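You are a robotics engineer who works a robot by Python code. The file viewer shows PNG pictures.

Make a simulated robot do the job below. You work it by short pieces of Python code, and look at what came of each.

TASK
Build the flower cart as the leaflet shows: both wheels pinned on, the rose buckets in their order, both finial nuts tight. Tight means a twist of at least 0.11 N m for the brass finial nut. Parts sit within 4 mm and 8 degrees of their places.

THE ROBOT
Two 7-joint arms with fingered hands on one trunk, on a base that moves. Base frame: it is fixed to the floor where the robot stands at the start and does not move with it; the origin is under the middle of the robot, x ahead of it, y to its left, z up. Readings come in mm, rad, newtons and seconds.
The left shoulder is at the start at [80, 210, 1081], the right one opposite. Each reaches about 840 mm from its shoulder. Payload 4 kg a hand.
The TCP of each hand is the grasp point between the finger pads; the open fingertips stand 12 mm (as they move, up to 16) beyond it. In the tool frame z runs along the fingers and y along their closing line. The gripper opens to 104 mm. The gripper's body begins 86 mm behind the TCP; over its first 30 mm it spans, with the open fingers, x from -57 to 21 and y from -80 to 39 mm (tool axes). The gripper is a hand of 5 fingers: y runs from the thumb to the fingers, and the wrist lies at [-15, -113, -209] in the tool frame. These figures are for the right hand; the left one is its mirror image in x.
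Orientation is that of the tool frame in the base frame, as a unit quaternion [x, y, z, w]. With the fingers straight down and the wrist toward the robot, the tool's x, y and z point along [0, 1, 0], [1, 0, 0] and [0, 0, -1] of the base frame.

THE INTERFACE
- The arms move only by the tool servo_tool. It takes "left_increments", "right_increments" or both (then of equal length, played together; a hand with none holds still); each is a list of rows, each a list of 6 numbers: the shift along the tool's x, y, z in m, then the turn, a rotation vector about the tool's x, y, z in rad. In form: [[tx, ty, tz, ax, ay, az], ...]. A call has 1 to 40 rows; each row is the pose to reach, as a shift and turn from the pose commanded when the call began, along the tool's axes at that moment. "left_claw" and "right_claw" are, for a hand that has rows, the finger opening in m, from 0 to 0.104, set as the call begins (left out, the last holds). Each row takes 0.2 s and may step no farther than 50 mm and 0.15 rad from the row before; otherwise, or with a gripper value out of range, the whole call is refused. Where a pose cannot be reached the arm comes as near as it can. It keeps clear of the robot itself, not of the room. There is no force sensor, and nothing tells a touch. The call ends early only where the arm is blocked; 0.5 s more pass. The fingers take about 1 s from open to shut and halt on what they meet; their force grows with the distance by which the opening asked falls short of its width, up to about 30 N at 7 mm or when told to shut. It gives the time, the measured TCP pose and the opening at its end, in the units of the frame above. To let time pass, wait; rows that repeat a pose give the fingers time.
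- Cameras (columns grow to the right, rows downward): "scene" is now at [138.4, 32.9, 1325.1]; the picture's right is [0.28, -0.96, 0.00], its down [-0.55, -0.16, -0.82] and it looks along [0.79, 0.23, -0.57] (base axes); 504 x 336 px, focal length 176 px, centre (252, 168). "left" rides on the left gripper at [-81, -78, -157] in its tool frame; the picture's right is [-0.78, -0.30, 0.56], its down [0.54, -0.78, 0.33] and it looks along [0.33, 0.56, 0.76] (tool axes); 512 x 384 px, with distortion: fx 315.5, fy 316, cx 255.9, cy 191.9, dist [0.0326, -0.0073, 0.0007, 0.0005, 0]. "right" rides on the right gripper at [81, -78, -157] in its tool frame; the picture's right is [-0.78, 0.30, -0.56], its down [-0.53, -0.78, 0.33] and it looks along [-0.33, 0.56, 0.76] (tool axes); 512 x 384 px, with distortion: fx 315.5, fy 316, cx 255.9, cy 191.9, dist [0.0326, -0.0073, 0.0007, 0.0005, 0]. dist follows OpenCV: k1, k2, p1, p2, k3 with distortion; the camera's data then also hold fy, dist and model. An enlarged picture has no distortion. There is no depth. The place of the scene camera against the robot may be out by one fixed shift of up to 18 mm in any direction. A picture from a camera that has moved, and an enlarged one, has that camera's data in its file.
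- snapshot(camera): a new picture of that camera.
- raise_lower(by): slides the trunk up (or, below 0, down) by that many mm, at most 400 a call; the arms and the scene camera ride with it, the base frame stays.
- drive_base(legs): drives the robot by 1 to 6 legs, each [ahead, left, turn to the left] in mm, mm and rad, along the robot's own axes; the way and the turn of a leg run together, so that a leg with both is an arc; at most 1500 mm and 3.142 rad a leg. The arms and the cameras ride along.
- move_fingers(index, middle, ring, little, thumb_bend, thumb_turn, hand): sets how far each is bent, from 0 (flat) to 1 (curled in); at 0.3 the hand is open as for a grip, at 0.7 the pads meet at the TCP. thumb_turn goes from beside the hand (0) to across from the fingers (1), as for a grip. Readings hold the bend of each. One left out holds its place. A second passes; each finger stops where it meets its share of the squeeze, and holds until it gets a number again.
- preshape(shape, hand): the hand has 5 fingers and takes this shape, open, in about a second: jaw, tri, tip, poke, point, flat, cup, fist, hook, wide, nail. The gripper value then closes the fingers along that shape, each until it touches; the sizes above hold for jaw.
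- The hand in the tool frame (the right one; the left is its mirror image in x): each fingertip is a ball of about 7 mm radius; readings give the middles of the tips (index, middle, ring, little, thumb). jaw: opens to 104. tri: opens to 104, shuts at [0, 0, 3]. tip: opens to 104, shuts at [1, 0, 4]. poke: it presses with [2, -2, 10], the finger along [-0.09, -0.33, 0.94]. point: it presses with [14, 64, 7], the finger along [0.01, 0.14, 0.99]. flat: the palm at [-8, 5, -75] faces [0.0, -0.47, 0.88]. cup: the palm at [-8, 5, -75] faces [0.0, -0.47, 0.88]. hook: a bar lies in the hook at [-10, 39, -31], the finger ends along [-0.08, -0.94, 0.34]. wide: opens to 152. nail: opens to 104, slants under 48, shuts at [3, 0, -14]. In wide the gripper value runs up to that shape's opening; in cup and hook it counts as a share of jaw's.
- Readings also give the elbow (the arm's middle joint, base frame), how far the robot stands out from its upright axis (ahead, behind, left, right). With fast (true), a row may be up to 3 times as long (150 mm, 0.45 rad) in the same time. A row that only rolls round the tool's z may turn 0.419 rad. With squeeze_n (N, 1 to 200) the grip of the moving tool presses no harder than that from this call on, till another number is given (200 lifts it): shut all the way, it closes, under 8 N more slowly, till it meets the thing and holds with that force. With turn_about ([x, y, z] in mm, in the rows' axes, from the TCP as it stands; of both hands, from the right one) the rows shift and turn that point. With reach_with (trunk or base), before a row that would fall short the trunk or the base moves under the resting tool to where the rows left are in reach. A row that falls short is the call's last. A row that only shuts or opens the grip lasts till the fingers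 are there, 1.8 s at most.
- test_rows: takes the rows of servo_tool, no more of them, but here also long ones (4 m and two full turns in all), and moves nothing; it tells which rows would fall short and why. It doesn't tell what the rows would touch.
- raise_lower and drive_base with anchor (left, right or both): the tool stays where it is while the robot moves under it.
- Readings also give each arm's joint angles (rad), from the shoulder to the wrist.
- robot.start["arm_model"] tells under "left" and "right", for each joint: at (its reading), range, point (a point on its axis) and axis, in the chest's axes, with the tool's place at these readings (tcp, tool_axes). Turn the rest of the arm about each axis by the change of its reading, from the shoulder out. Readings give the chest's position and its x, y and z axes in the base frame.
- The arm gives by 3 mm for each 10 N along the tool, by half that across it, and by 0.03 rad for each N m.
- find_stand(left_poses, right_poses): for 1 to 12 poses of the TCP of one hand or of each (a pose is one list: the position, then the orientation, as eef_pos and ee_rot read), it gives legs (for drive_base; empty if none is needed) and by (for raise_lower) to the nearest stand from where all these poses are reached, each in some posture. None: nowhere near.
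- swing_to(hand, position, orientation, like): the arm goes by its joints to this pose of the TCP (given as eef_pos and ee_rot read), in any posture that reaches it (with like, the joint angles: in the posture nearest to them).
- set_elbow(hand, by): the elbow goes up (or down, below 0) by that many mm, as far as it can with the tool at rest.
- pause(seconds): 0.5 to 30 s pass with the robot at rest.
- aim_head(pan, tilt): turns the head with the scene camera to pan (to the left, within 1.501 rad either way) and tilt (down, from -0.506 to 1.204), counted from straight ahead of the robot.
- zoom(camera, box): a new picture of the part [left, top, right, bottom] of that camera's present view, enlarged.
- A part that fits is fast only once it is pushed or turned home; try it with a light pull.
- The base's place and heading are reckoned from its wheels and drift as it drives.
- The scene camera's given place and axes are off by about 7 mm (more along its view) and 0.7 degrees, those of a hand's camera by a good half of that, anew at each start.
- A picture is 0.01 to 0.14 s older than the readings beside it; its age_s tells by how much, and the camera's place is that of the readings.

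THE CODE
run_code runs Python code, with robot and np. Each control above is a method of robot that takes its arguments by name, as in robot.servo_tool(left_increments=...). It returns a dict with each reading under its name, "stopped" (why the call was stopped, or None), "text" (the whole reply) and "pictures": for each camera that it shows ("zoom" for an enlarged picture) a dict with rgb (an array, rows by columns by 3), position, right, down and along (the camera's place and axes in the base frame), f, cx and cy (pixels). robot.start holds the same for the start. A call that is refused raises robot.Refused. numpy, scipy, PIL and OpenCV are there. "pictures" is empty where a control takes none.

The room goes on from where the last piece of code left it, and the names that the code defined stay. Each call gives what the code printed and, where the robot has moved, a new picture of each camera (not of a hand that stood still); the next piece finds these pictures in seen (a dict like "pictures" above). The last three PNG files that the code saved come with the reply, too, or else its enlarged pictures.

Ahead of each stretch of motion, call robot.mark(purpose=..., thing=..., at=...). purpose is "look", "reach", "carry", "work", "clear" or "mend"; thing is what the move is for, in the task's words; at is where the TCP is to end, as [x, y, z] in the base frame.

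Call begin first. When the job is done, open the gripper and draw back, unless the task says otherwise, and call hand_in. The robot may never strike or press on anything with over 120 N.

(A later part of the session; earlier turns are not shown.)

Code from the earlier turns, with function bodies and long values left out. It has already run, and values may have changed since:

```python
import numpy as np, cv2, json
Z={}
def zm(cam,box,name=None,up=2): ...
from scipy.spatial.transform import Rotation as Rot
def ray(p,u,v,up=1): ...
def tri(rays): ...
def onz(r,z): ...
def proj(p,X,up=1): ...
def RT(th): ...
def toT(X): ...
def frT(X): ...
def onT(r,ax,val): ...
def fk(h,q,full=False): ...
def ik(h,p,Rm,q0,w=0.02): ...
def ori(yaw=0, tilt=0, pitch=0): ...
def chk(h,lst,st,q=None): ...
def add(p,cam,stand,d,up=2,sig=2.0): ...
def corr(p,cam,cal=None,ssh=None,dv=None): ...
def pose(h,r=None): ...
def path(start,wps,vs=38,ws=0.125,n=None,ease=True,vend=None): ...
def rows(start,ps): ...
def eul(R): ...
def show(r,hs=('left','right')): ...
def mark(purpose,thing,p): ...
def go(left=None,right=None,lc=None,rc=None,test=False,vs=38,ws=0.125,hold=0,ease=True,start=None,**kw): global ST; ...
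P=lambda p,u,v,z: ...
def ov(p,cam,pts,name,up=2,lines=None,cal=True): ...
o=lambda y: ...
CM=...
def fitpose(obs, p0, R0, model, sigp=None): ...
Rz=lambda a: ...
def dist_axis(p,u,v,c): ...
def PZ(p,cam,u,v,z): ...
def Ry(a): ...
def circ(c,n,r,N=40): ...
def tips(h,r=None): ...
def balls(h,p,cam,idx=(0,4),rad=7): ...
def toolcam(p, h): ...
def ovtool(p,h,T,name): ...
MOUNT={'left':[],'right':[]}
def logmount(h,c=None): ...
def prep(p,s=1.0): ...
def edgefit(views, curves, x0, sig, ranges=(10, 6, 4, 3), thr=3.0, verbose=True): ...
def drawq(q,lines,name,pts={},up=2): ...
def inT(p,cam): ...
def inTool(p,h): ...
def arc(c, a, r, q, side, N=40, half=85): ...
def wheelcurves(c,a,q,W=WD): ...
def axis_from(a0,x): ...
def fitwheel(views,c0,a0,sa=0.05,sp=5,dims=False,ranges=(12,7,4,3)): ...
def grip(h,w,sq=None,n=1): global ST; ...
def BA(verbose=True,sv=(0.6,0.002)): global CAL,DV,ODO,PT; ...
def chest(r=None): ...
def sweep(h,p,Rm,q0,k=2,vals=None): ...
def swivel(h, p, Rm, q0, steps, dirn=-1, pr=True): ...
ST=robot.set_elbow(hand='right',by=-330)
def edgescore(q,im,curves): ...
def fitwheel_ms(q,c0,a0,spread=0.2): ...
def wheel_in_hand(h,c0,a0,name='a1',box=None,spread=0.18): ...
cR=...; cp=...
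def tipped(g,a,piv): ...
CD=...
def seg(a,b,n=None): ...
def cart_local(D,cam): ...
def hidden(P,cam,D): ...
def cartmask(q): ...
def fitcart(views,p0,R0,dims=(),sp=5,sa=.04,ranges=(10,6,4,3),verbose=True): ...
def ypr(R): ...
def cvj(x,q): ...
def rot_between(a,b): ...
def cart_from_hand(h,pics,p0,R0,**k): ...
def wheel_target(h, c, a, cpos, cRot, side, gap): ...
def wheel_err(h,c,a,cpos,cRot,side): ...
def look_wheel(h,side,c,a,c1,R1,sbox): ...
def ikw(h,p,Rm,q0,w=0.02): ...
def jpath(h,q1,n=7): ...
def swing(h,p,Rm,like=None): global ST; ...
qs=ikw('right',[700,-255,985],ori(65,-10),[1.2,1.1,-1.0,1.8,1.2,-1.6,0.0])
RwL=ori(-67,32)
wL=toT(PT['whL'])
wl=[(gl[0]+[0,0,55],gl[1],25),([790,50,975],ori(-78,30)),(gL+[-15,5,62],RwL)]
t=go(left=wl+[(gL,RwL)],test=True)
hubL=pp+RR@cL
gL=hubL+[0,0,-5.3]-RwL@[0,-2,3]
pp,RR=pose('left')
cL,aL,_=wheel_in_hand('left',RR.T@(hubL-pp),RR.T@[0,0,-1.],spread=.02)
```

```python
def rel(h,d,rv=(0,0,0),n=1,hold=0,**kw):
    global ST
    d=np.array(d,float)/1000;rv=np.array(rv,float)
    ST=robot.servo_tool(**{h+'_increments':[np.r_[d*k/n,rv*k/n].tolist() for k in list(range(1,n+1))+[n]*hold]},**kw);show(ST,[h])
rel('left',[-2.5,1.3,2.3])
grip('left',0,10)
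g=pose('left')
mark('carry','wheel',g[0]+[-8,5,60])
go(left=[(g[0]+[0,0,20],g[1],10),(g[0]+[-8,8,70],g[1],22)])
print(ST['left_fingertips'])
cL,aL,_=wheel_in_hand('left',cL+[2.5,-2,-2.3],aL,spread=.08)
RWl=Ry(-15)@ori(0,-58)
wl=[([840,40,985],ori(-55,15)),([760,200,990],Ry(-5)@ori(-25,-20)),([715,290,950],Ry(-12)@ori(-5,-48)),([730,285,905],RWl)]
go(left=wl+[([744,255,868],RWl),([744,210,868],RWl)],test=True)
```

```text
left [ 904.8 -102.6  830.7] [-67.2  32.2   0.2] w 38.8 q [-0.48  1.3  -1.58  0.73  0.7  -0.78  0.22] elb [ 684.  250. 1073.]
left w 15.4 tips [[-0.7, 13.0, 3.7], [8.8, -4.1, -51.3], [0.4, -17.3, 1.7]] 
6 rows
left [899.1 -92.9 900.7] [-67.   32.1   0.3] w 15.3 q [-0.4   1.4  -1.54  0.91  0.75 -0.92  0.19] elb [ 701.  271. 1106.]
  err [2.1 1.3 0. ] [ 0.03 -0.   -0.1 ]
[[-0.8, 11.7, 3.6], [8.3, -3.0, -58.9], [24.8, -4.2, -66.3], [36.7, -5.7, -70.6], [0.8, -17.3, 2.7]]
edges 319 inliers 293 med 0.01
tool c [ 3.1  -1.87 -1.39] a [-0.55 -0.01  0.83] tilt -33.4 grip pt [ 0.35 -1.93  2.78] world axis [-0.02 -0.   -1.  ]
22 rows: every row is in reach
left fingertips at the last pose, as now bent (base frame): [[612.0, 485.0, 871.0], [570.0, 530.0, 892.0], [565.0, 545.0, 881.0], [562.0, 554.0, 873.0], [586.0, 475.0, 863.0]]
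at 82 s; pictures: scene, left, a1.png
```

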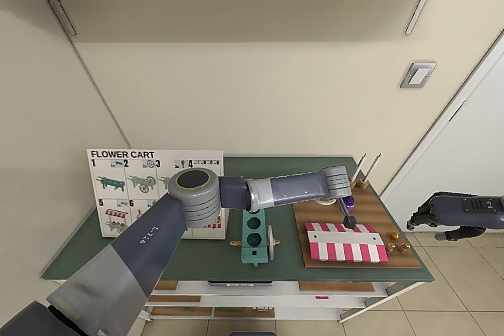

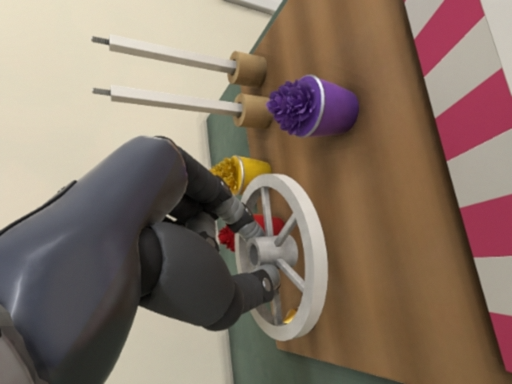

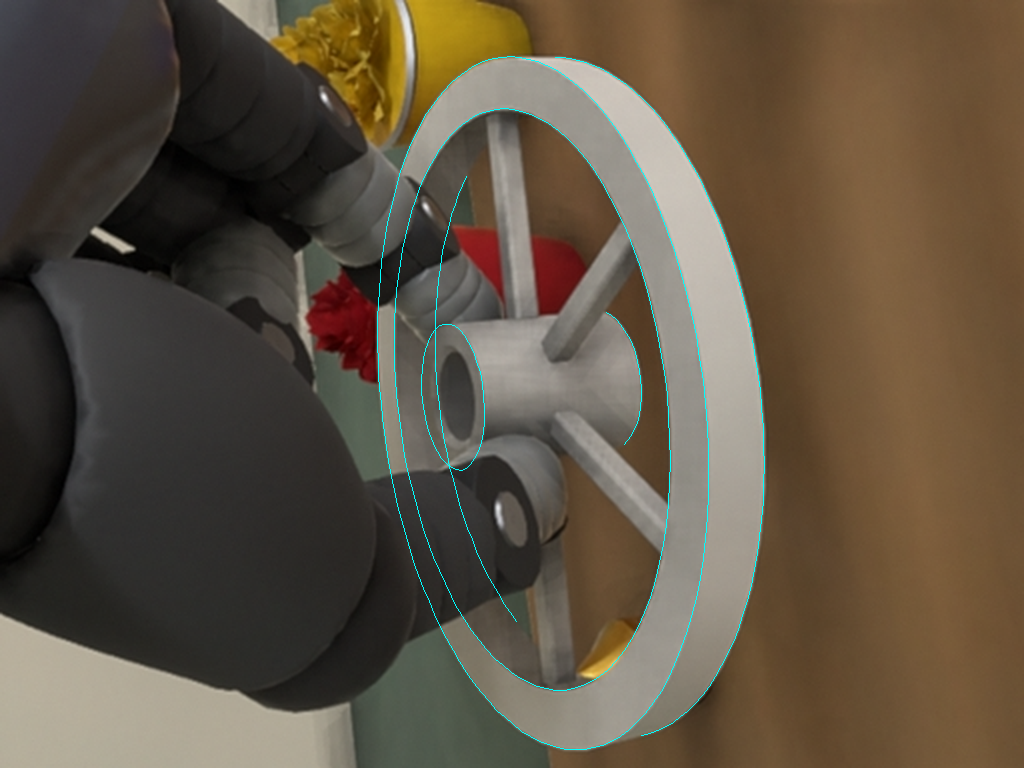

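```python
q=inT(Z['S12'],'scene')
c2,R2=fitpose([(Z['S12'],'scene',dict(sF=(463,557),FL=(556,516),FLn=(368,520),FR=(561,595),FRn=(365,601),hN=(301,480),hF=(631,468)))],cp,cR,CM,sigp=np.array([10,10,2,.1,.03,.1]))
c2,R2,_D,cv=fitcart([q],c2,R2);print(c2,ypr(R2));drawq(q,cv(q),'a1')
RWl=Ry(-20)@ori(0,-57)
yaw2=ypr(R2)[0]
RRg=ori(90+yaw2,-32)
Rg=c2+R2@np.array([-96,0,-12]);Rg=Rg-RRg@[0,-2,3]
wl=[([840,40,985],ori(-55,15)),([760,200,990],Ry(-5)@ori(-25,-20)),([712,275,955],Ry(-15)@ori(-5,-48)),([708,280,930],RWl)]
go(left=wl+[([727,222,868],RWl),([727,178,868],RWl)],test=True)
wr=[([690,0,975],ori(78,-20)),([680,130,935],ori(88+yaw2,-28)),(Rg+[-6,0,33],RRg)]
go(right=wr+[(Rg,RRg)],test=True)
go(left=wl,right=wr,test=True)
```

```text
fit [776.8 154.4 892.2] ypr [ 1.3  -1.99 -3.25] res px [-1.  0.  1. -1. -1.  1.  1. -0. -1. -1. -1. -1.  1.  0. -0.  0. -1. -2. -1.  1.]
edges 468 inliers 436 med 0.21
[777.77 154.89 890.46] [ 1.49 -2.03 -3.21]
23 rows: every row is in reach
left fingertips at the last pose, as now bent (base frame): [[609.0, 449.0, 872.0], [565.0, 493.0, 892.0], [561.0, 508.0, 882.0], [559.0, 517.0, 874.0], [583.0, 440.0, 862.0]]
14 rows: every row is in reach
right fingertips at the last pose, as now bent (base frame): [[556.0, 434.0, 871.0], [550.0, 398.0, 918.0], [560.0, 399.0, 935.0], [566.0, 401.0, 946.0], [578.0, 384.0, 872.0]]
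19 rows: every row is in reach
left fingertips at the last pose, as now bent (base frame): [[551.0, 535.0, 934.0], [507.0, 579.0, 954.0], [503.0, 594.0, 944.0], [501.0, 604.0, 936.0], [526.0, 526.0, 924.0]]
right fingertips at the last pose, as now bent (base frame): [[550.0, 432.0, 904.0], [544.0, 396.0, 951.0], [554.0, 397.0, 968.0], [560.0, 399.0, 979.0], [572.0, 382.0, 905.0]]
at 82 s; pictures: scene, a1.png
```

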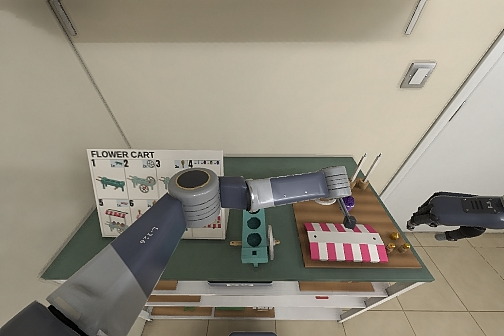

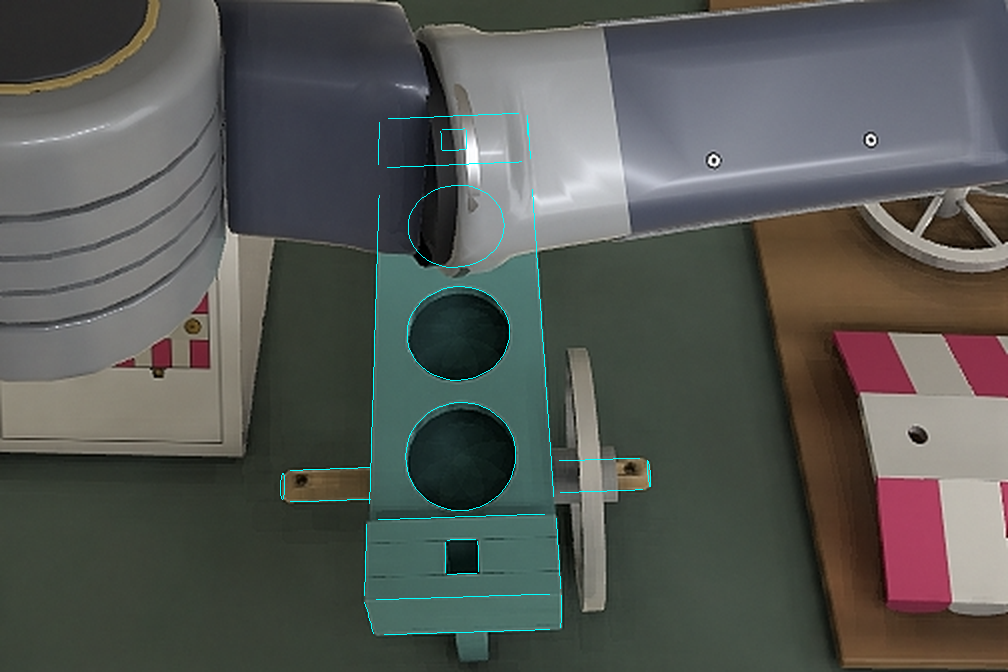

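```python
Rx=lambda a:Rot.from_euler('x',a,degrees=True).as_matrix()
RRg=Rx(-3)@ori(91.5,-32)
Rg=c2+R2@np.array([-96.5,0,-11.5]);Rg=Rg-RRg@[0,-2,3]
wr=[([690,-10,975],ori(78,-20)),([680,125,940],ori(89,-28)),(Rg+[-6,0,33],RRg)]
mark('carry','wheel',wl[-1][0])
go(left=wl,right=wr,rc=104,vs=32,ws=0.11)
cL,aL,Z['L13w']=wheel_in_hand('left',cL,aL,spread=.1)
Z['R13']=zm('right',[100,110,330,384])
c2,R2,vs,cv=cart_from_hand('right',[Z['R13']],c2,R2);print(c2,ypr(R2));drawq(vs[0],cv(vs[0]),'a2')
```

```text
21 rows
left [705.8 279.3 930.9] [-27.4 -52.3  33.5] w 15.3 q [ 1.86  1.17 -2.25  2.17  2.61 -0.21 -0.88] elb [ 317.  626. 1050.]
right [673.2 153.5 907.7] [ 93.6 -32.2  -3.8] w 95.6 q [ 0.72  0.87 -1.65  2.35  0.56 -1.32 -0.3 ] elb [ 587. -222.  967.]
  err [-2.2 -0.7  0.9] [-0.22  0.26  0.24]
  err [-1.  -0.3 -3.3] [-0.21 -0.32  0.05]
edges 321 inliers 287 med 0.24
tool c [ 2.77 -2.04 -0.95] a [-0.54 -0.01  0.84] tilt -32.6 grip pt [ 0.07 -2.08  3.26] world axis [-0. -1. -0.]
edges 377 inliers 343 med 0.25
[778.21 154.35 895.56] [ 1.43 -2.07 -3.57]
at 90 s; pictures: scene, right, left, a1.png, a2.png
```

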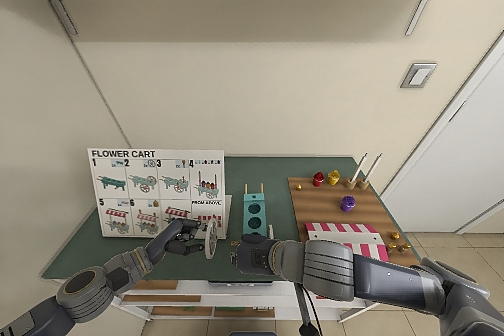

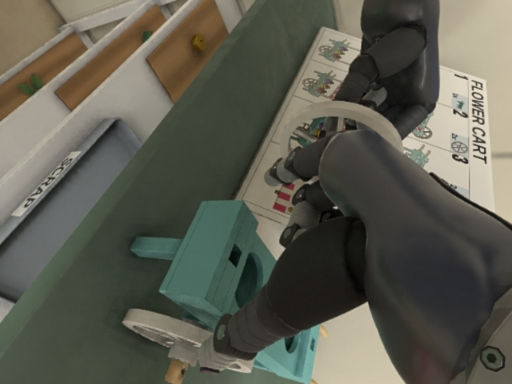

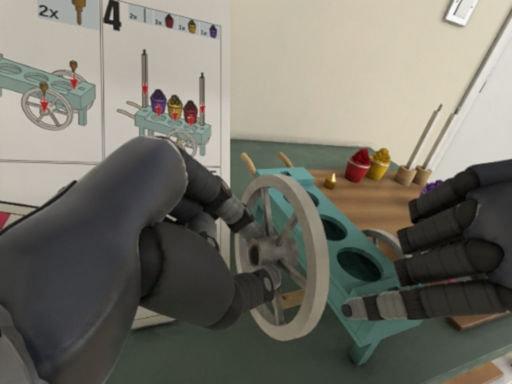

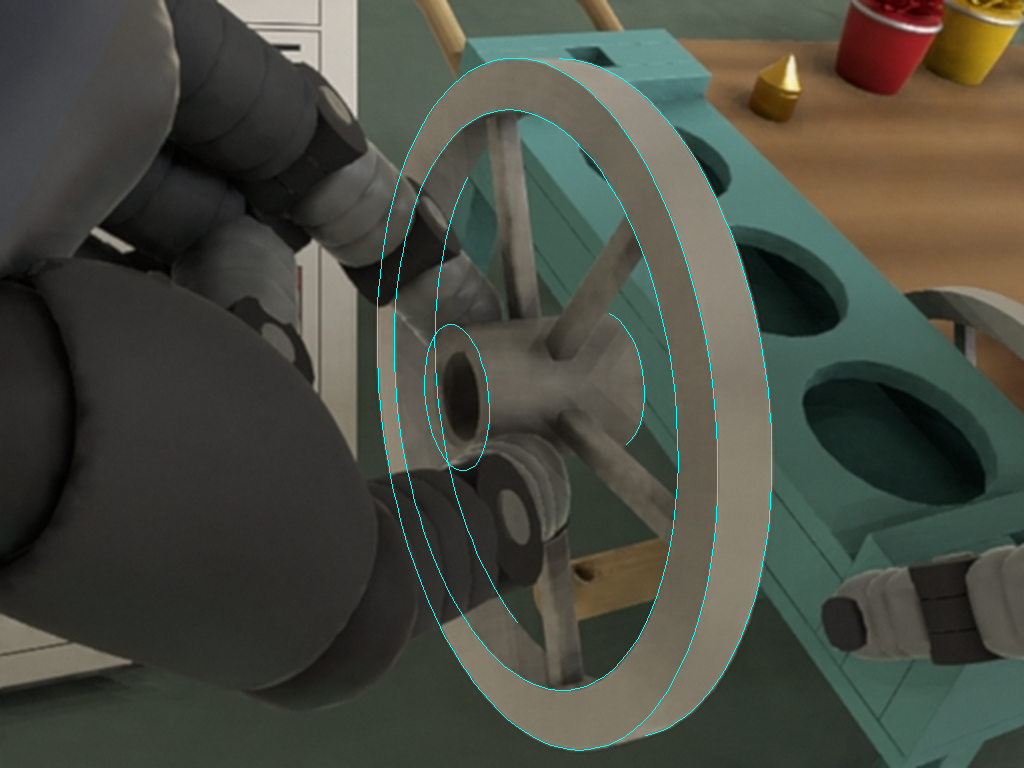

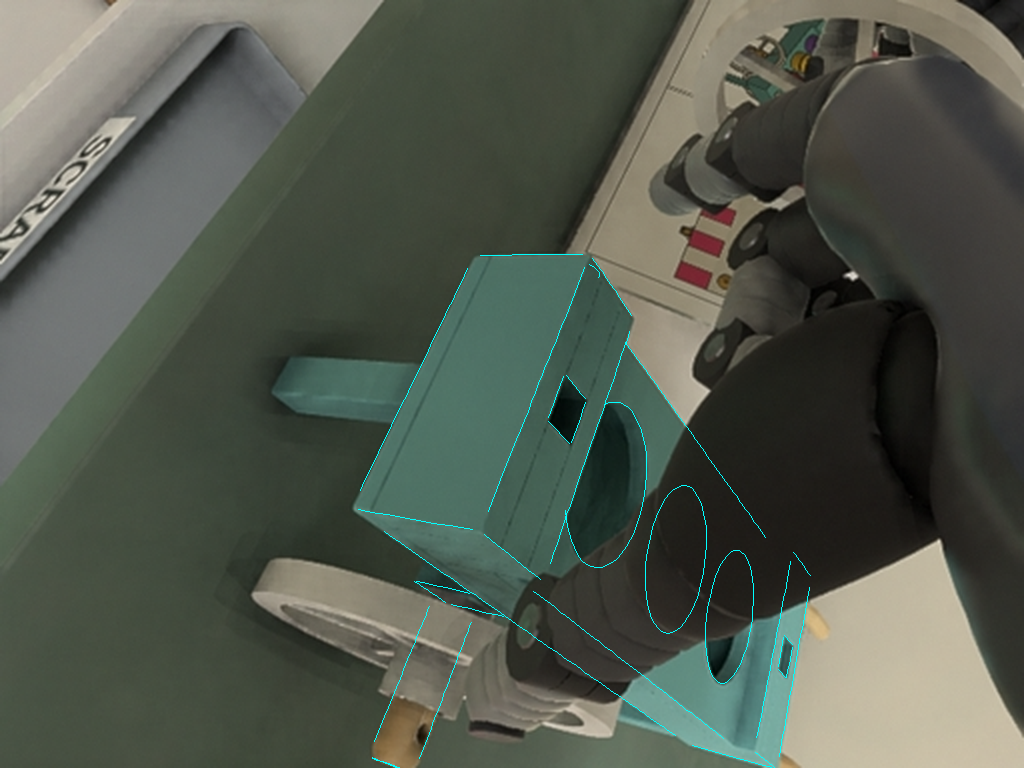

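```python
Rg=c2+R2@np.array([-96.5,0,-12]);Rg=Rg-RRg@[0,-2,3]
mark('reach','cart body',Rg)
go(right=[(Rg,RRg)],vs=14)
grip('right',0,14)
Z['t']=zm('right',[100,110,330,384]);c2,R2,vs,cv=cart_from_hand('right',[Z['t']],c2,R2);print(c2,ypr(R2));drawq(vs[0],cv(vs[0]),'a1')
pp,RR=pose('right');print('tips in cart',(tips('right')[[0,4]]-c2)@R2)
GRc=(R2.T@(pp-c2),R2.T@RR)   # hand in cart frame
def hand_for_cart(axle,yaw,pitch,roll=0):
    Rc=Rot.from_euler('ZYX',[yaw,pitch,roll],degrees=True).as_matrix();pc=np.array(axle)-Rc@[CD['ax'],0,CD['az']]
    return pc+Rc@GRc[0],Rc@GRc[1]
print('axle now',c2+R2@[CD['ax'],0,CD['az']])
Z['t2']=zm('left',[280,230,512,384],'a2')
```

```text
4 rows
right [681.8 153.1 881.8] [ 93.5 -31.6  -3.9] w 95.6 q [ 0.79  0.84 -1.75  2.29  0.52 -1.23 -0.34] elb [ 573. -231.  959.]
  err [ 1.2 -0.2 -0.7] [-0.32  0.29 -0.02]
right w 64.4 tips [[0.1, 35.5, 4.2], [-8.0, -3.9, -53.3], [-0.8, -44.3, 3.4]] 
edges 312 inliers 268 med 0.25
[778.65 153.29 894.4 ] [ 2.29 -2.04 -3.98]
tips in cart [[-94.79  40.02 -12.  ]
 [-95.14 -39.79 -11.88]]
axle now [735.35 148.28 845.71]
at 93 s; pictures: scene, right, a1.png, a2.png
```

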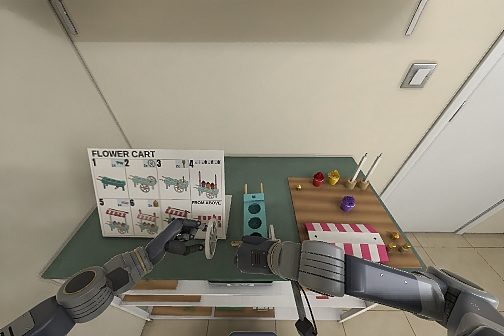

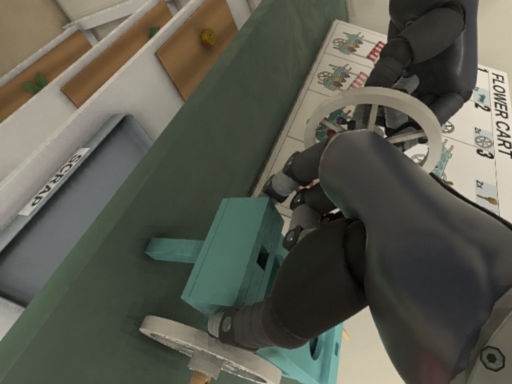

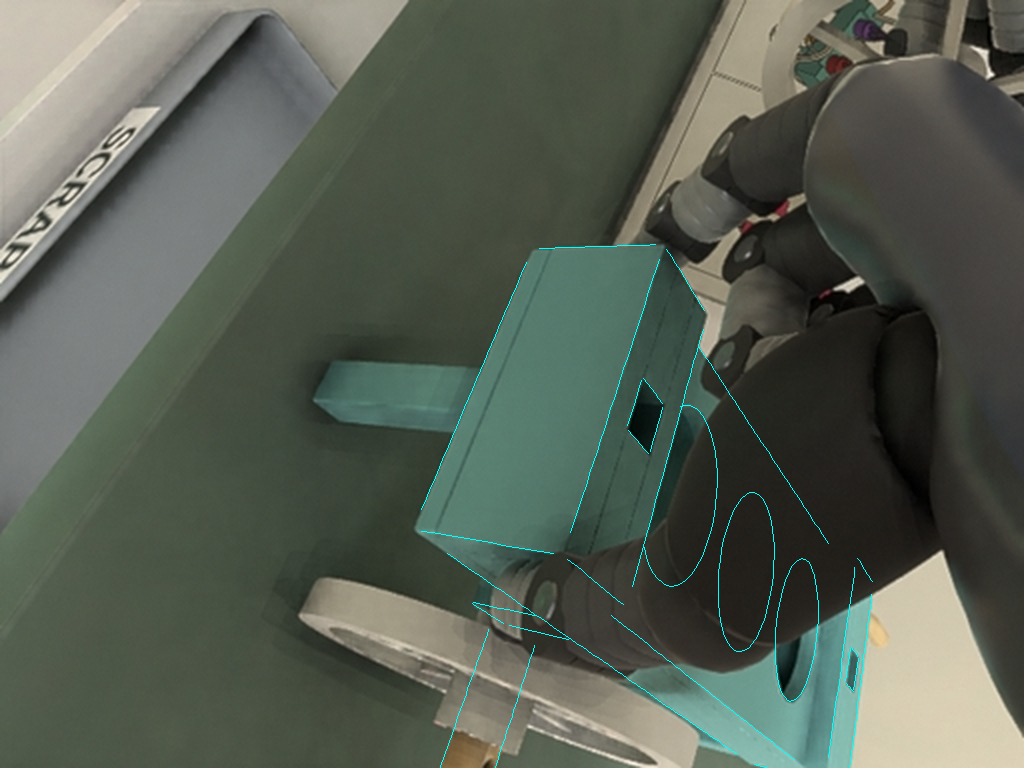

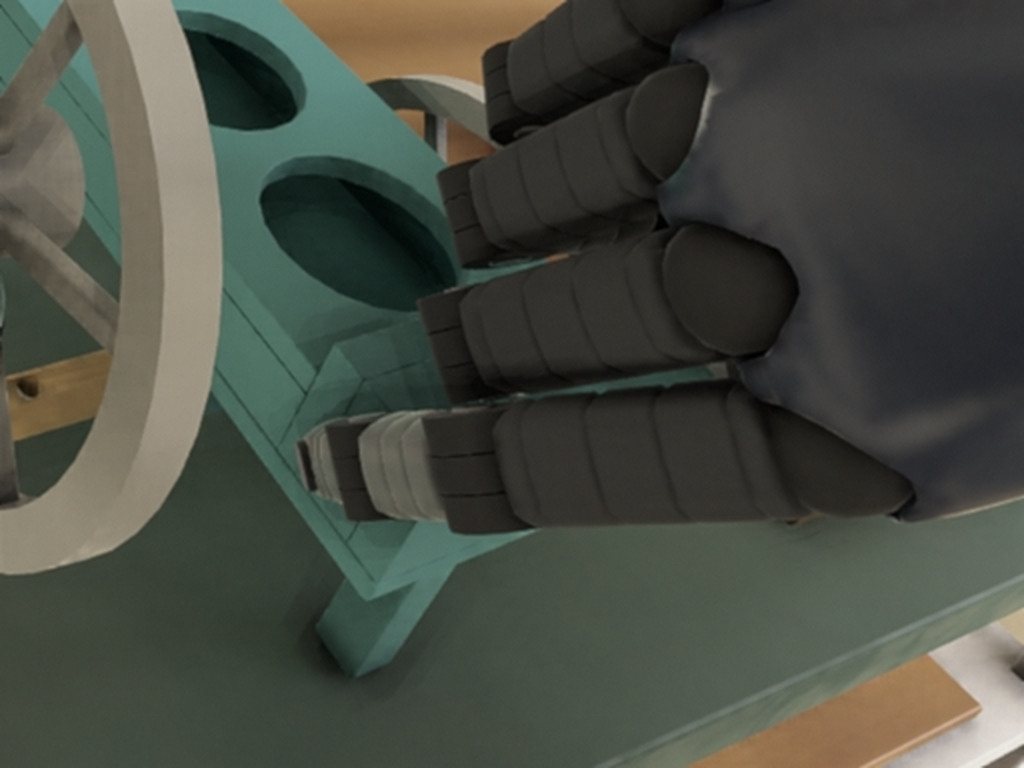

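```python
w=[hand_for_cart([737,147,853],2,1,-1.5),hand_for_cart([737,138,864],1,6.2,-0.3),hand_for_cart([734,123,869.5],0,8.3,0)]
t=go(right=w,test=True)
if 'every row' in t['text']:
    mark('work','cart body',w[-1][0])
    go(right=w,vs=8);print(ST['right_fingertips'])
    Rc=Rot.from_euler('ZYX',[0,8.3,0],degrees=True).as_matrix();pc=np.array([734,123,868])-Rc@[CD['ax'],0,CD['az']]
    Z['t']=zm('right',[100,110,330,384]);c2,R2,vs,cv=cart_from_hand('right',[Z['t']],pc,Rc,ranges=(20,14,10,6,4,3));print(c2,ypr(R2));drawq(vs[0],cv(vs[0]),'a1')
    Z['t2']=zm('left',[212,110,512,384]);c2,R2,vs,cv=cart_from_hand('left',[Z['t2']],c2,R2);print(c2,ypr(R2));drawq(vs[0],cv(vs[0]),'a2')
```

```text
4 rows: every row is in reach
right fingertips at the last pose, as now bent (base frame): [[569.0, 421.0, 912.0], [572.0, 379.0, 968.0], [585.0, 381.0, 981.0], [594.0, 383.0, 990.0], [599.0, 348.0, 912.0]]
8 rows
right [686.3 127.6 915.3] [ 89.1 -21.3   0.9] w 64.5 q [ 0.86  0.93 -1.51  2.28  0.96 -1.28 -0.4 ] elb [ 569. -254.  977.]
  err [-1.9  0.1  0.2] [ 0.16 -0.06  0.05]
[[0.9, 35.3, 4.5], [-7.6, -2.7, -59.3], [-24.3, -4.2, -64.8], [-37.1, -5.8, -71.4], [-0.2, -43.4, 3.4]]
edges 299 inliers 276 med 0.22
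[783.97 125.01 909.04] [ 1.08  8.83 -0.18]
edges 500 inliers 449 med 0.24
[783.25 124.1  907.74] [1.15 8.66 0.05]
at 95 s; pictures: scene, right, a1.png, a2.png
```

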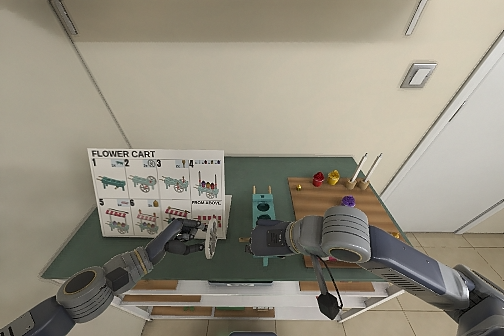

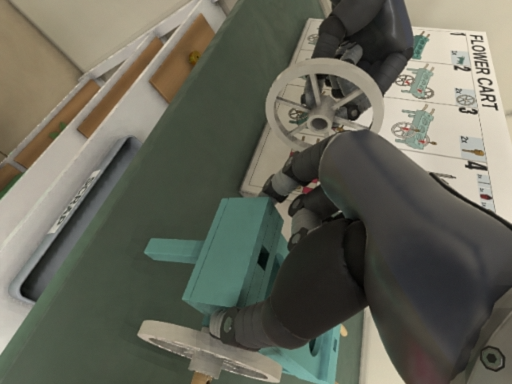

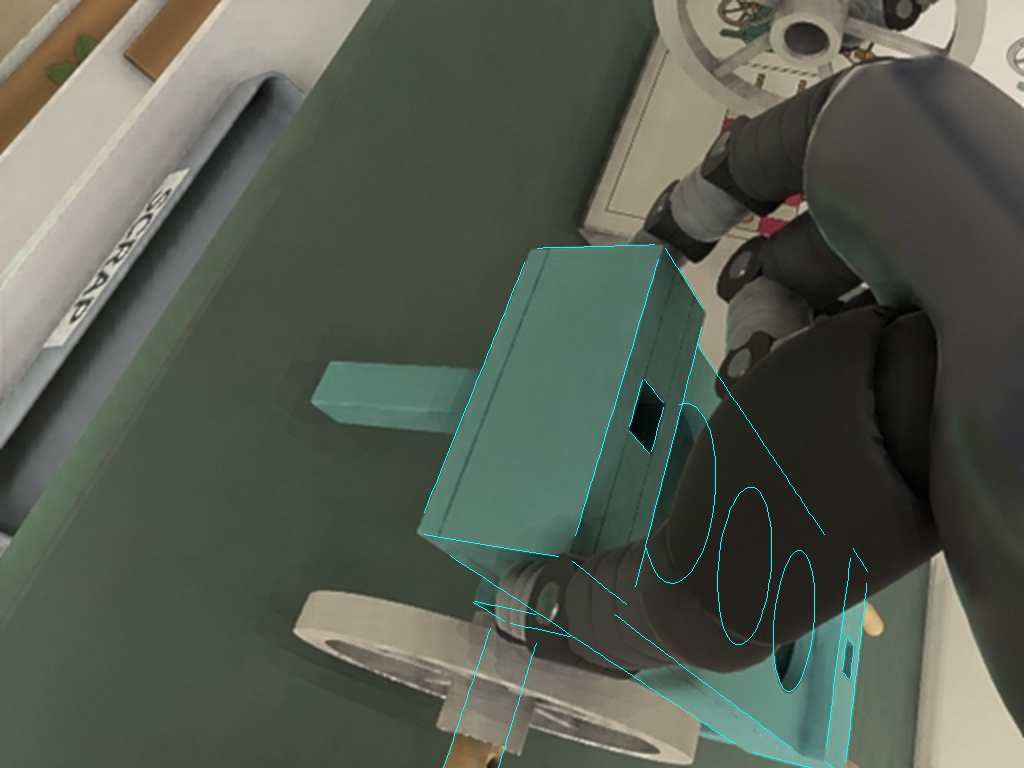

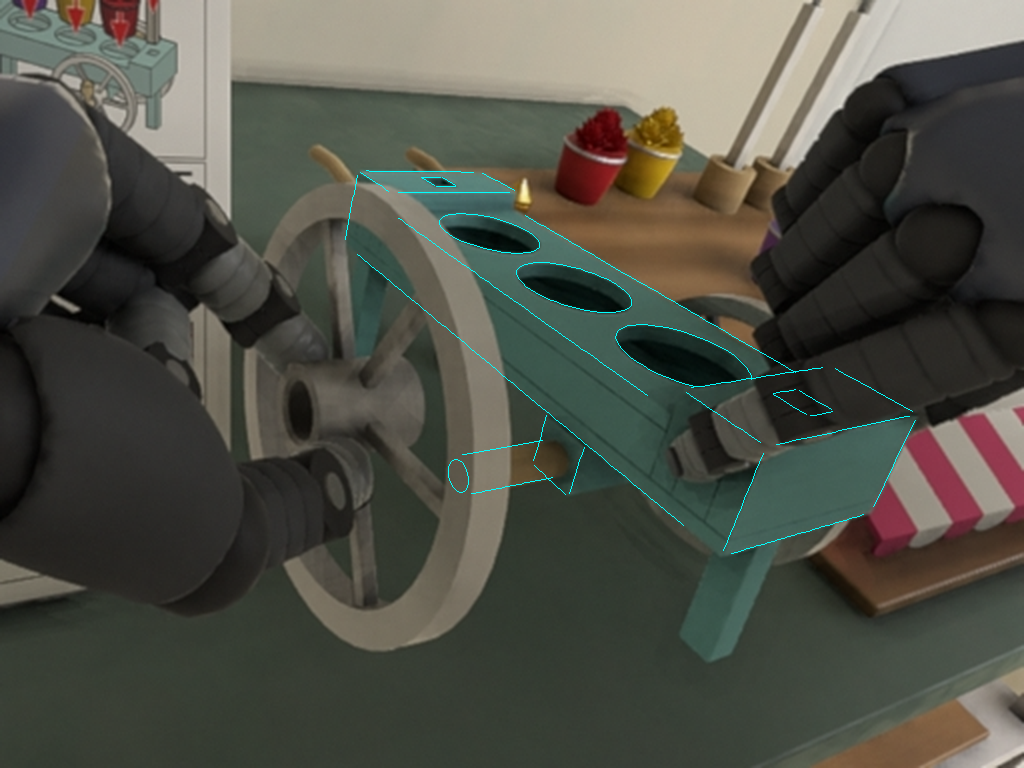

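```python
T=wheel_target('left',cL,aL,c2,R2,1,7);print(T[0],eul(T[1]))
d=R2@[0,-1,0]
w=[(T[0]-d*16+[-4,0,9],T[1],22),(T[0],T[1],9)]
t=go(left=w+[(T[0]+d*47,T[1])],test=True)
if 'every row' in t['text']:
    mark('carry','wheel',T[0]+d*46)
    go(left=w)
    cL,aL,c2,R2,e=look_wheel('left',1,cL,aL,c2,R2,[200,195,290,262])
```

```text
[730.69 229.76 870.36] [-26.37 -52.52  33.72]
8 rows: every row is in reach
left fingertips at the last pose, as now bent (base frame): [[613.0, 457.0, 873.0], [568.0, 500.0, 893.0], [564.0, 515.0, 882.0], [561.0, 525.0, 875.0], [587.0, 447.0, 863.0]]
7 rows
left [729.6 229.2 870.9] [-26.6 -52.3  33.8] w 13.5 q [ 1.76  0.88 -2.35  2.    2.48 -0.1  -0.96] elb [352. 591. 980.]
  err [-1.  -0.5  0.5] [ 0.16 -0.14 -0.12]
edges 325 inliers 291 med 0.03
tool c [ 2.92 -2.07 -0.82] a [-0.53 -0.01  0.85] tilt -32.2 grip pt [ 0.25 -2.11  3.41] world axis [ 0.02 -1.   -0.01]
edges 702 inliers 632 med 0.24
cart [782.19 122.93 907.88] [0.53 8.59 0.24]
inner face - axle end (cart axes) [-0.86  6.91 -0.39] axis [ 0.01 -1.   -0.01]
edges 358 inliers 338 med 0.03
edges 293 inliers 189 med 0.49
scene: inner face - axle end [-3.37  4.95  4.41] [ 0.01 -1.   -0.  ]
at 97 s; pictures: scene, left, a1.png, a2.png
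```

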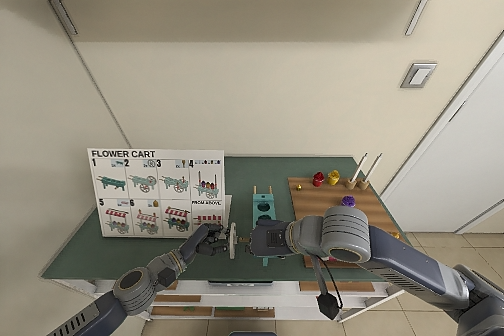

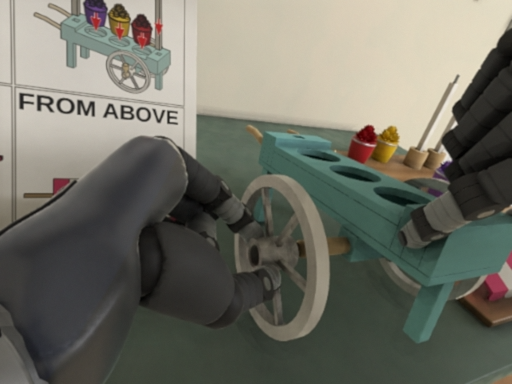

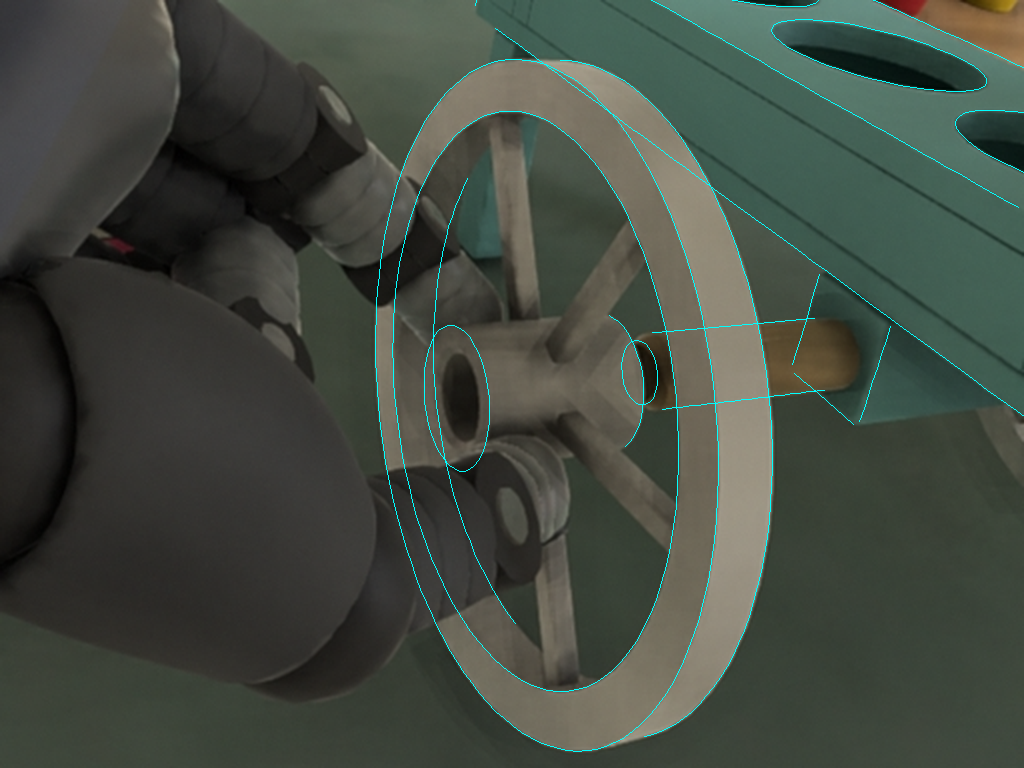

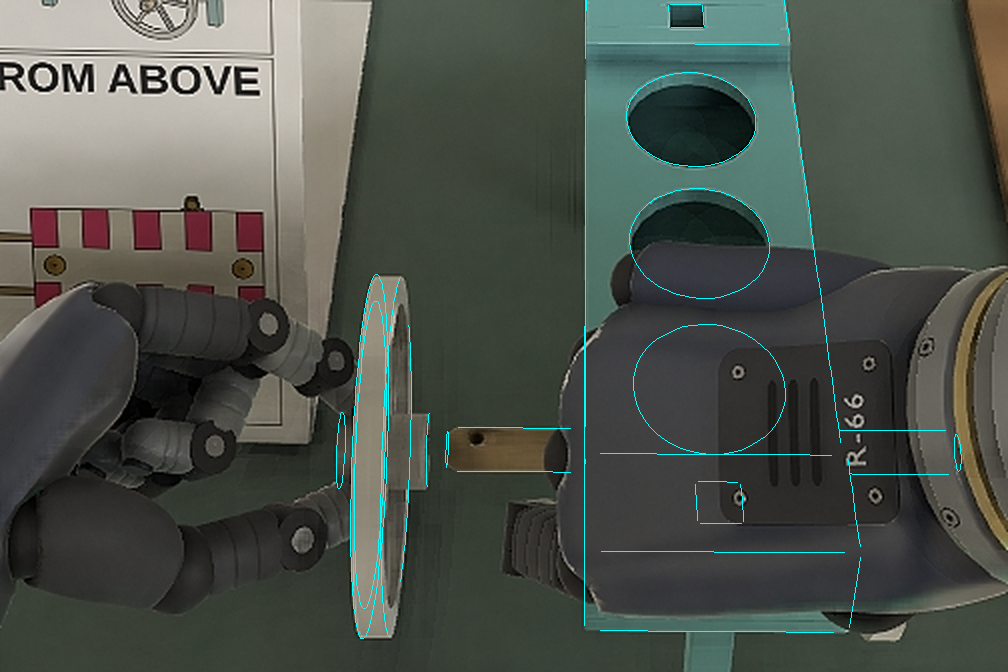

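```python
g=pose('left');d=R2@[0,-1,0]
fix=R2@np.array([0.55,0,0.3])
mark('work','wheel',g[0]+fix+d*46)
go(left=[(g[0]+fix+d*4,g[1],3),(g[0]+fix+d*17,g[1],4)])
cL,aL,c2,R2,e=look_wheel('left',1,cL,aL,c2,R2,[200,195,290,262])
if e[1]<-7 and abs(e[0])<2 and abs(e[2])<2:
    g=pose('left');rem=39.2+e[1]+1.0
    go(left=[(g[0]+d*rem,g[1],6)],hold=1)
    cL,aL,c2,R2,e=look_wheel('left',1,cL,aL,c2,R2,[200,195,290,262])
```

```text
7 rows
left [730.6 212.5 869.3] [-26.6 -52.3  33.8] w 13.5 q [ 1.72  0.86 -2.37  2.01  2.46 -0.03 -0.96] elb [364. 593. 973.]
  err [ 0.2  0.3 -1.7] [0. 0. 0.]
edges 330 inliers 303 med 0.13
tool c [ 2.99 -2.06 -0.73] a [-0.56 -0.    0.83] tilt -34.1 grip pt [ 0.18 -2.08  3.4 ] world axis [ 0.01 -1.    0.02]
edges 635 inliers 577 med 0.24
cart [782.49 122.96 906.81] [0.3  8.58 0.18]
inner face - axle end (cart axes) [ -0.84 -10.01   0.  ] axis [ 0.   -1.    0.03]
edges 315 inliers 294 med 0.21
edges 306 inliers 186 med 0.57
scene: inner face - axle end [ -3.42 -11.79   4.7 ] [ 0.   -1.    0.03]
7 rows
left [731.5 183.2 870.6] [-26.6 -52.3  33.8] w 13.5 q [ 1.62  0.81 -2.38  2.01  2.44  0.09 -0.95] elb [389. 587. 962.]
  err [0.7 0.9 1.4] [0. 0. 0.]
edges 308 inliers 276 med 0.24
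tool c [ 2.89 -2.02 -0.85] a [-0.55 -0.    0.84] tilt -33.2 grip pt [ 0.15 -2.03  3.34] world axis [ 0.02 -1.    0.01]
edges 666 inliers 612 med 0.24
cart [782.46 122.51 907.91] [-0.4   8.58  0.14]
inner face - axle end (cart axes) [ -0.37 -39.47   0.14] axis [ 0.02 -1.    0.01]
edges 299 inliers 279 med 0.23
edges 332 inliers 247 med 0.59
scene: inner face - axle end [  0.39 -39.28  -0.46] [ 0.04 -1.   -0.  ]
at 101 s; pictures: scene, left, a1.png, a2.png
```

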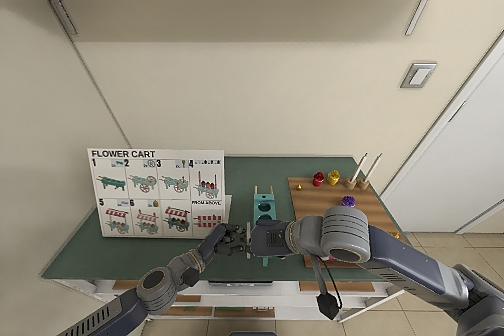

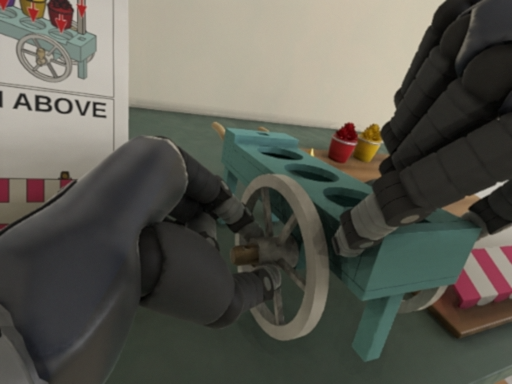

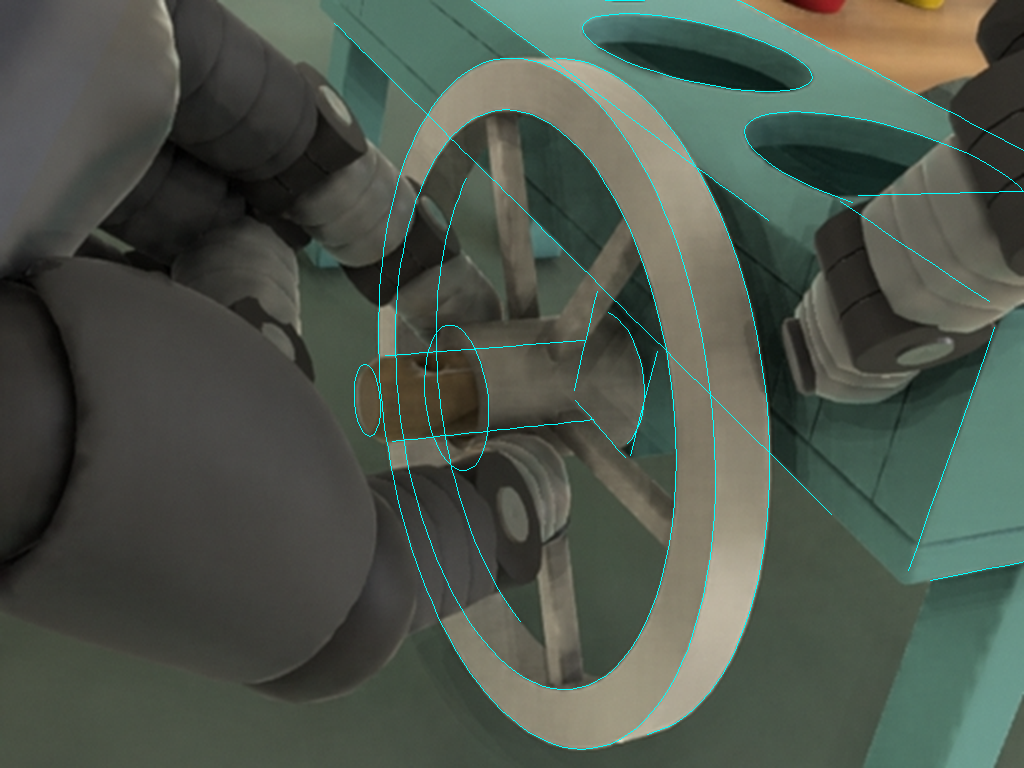

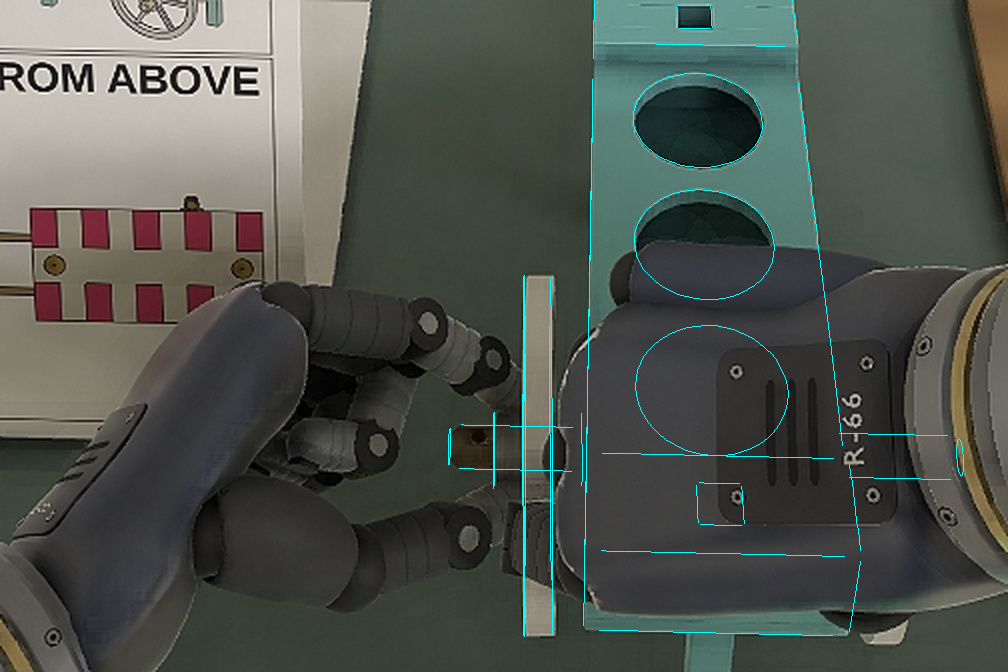

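```python
g=pose('left')
mark('clear','wheel',[708,262,935])
grip('left',40)
go(left=[(g[0]-d*22+[0,0,2],g[1],10),(g[0]-d*48+[-8,0,22],g[1],20),([708,268,945],Ry(-15)@ori(-4,-50),30)])
pp,RR=pose('right')
c2,R2,vs,cv=cart_from_hand('right',[zm('right',[100,110,330,384])],c2,R2);print(c2,ypr(R2))
GRc=(R2.T@(pp-c2),R2.T@RR)
w=[hand_for_cart([733,122.5,860],-0.3,4.5,0),hand_for_cart([733,122.5,851],-0.3,0.6,0),hand_for_cart([733,122.5,849.7],-0.3,0,0)]
mark('carry','cart body',w[-1][0])
go(right=w,vs=7)
Z['t']=zm('left',[212,110,512,384],'a1');Z['t2']=zm('right',[100,110,330,384],'a2')
c3,R3,vs,cv=cart_from_hand('left',[Z['t']],np.array([778,122,897.]),Rz(-0.3));print(c3,ypr(R3))
```

```text
left w 38.2 tips [[-0.2, 27.0, 3.8], [8.4, -4.2, -46.8], [0.4, -27.3, 3.6]] 
8 rows
left [711.  268.4 946.3] [-20.2 -47.   21.8] w 38.1 q [ 1.57  1.45 -2.16  2.26  2.63  0.03 -0.65] elb [ 393.  664. 1134.]
  err [3.  0.4 1.3] [-0.11  0.31  0.16]
edges 283 inliers 261 med 0.24
[783.81 122.55 909.19] [-0.37  8.76 -0.37]
6 rows
right [681.4 127.9 889.7] [ 88.7 -30.    1.2] w 64.3 q [ 1.03  0.82 -1.8   2.34  0.63 -1.14 -0.44] elb [ 522. -260.  957.]
  err [0.2 0.6 1.5] [ 0.03  0.17 -0.09]
edges 497 inliers 442 med 0.24
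[778.49 124.54 895.43] [ 0.34  0.41 -0.06]
at 106 s; pictures: scene, right, left, a1.png, a2.png
```

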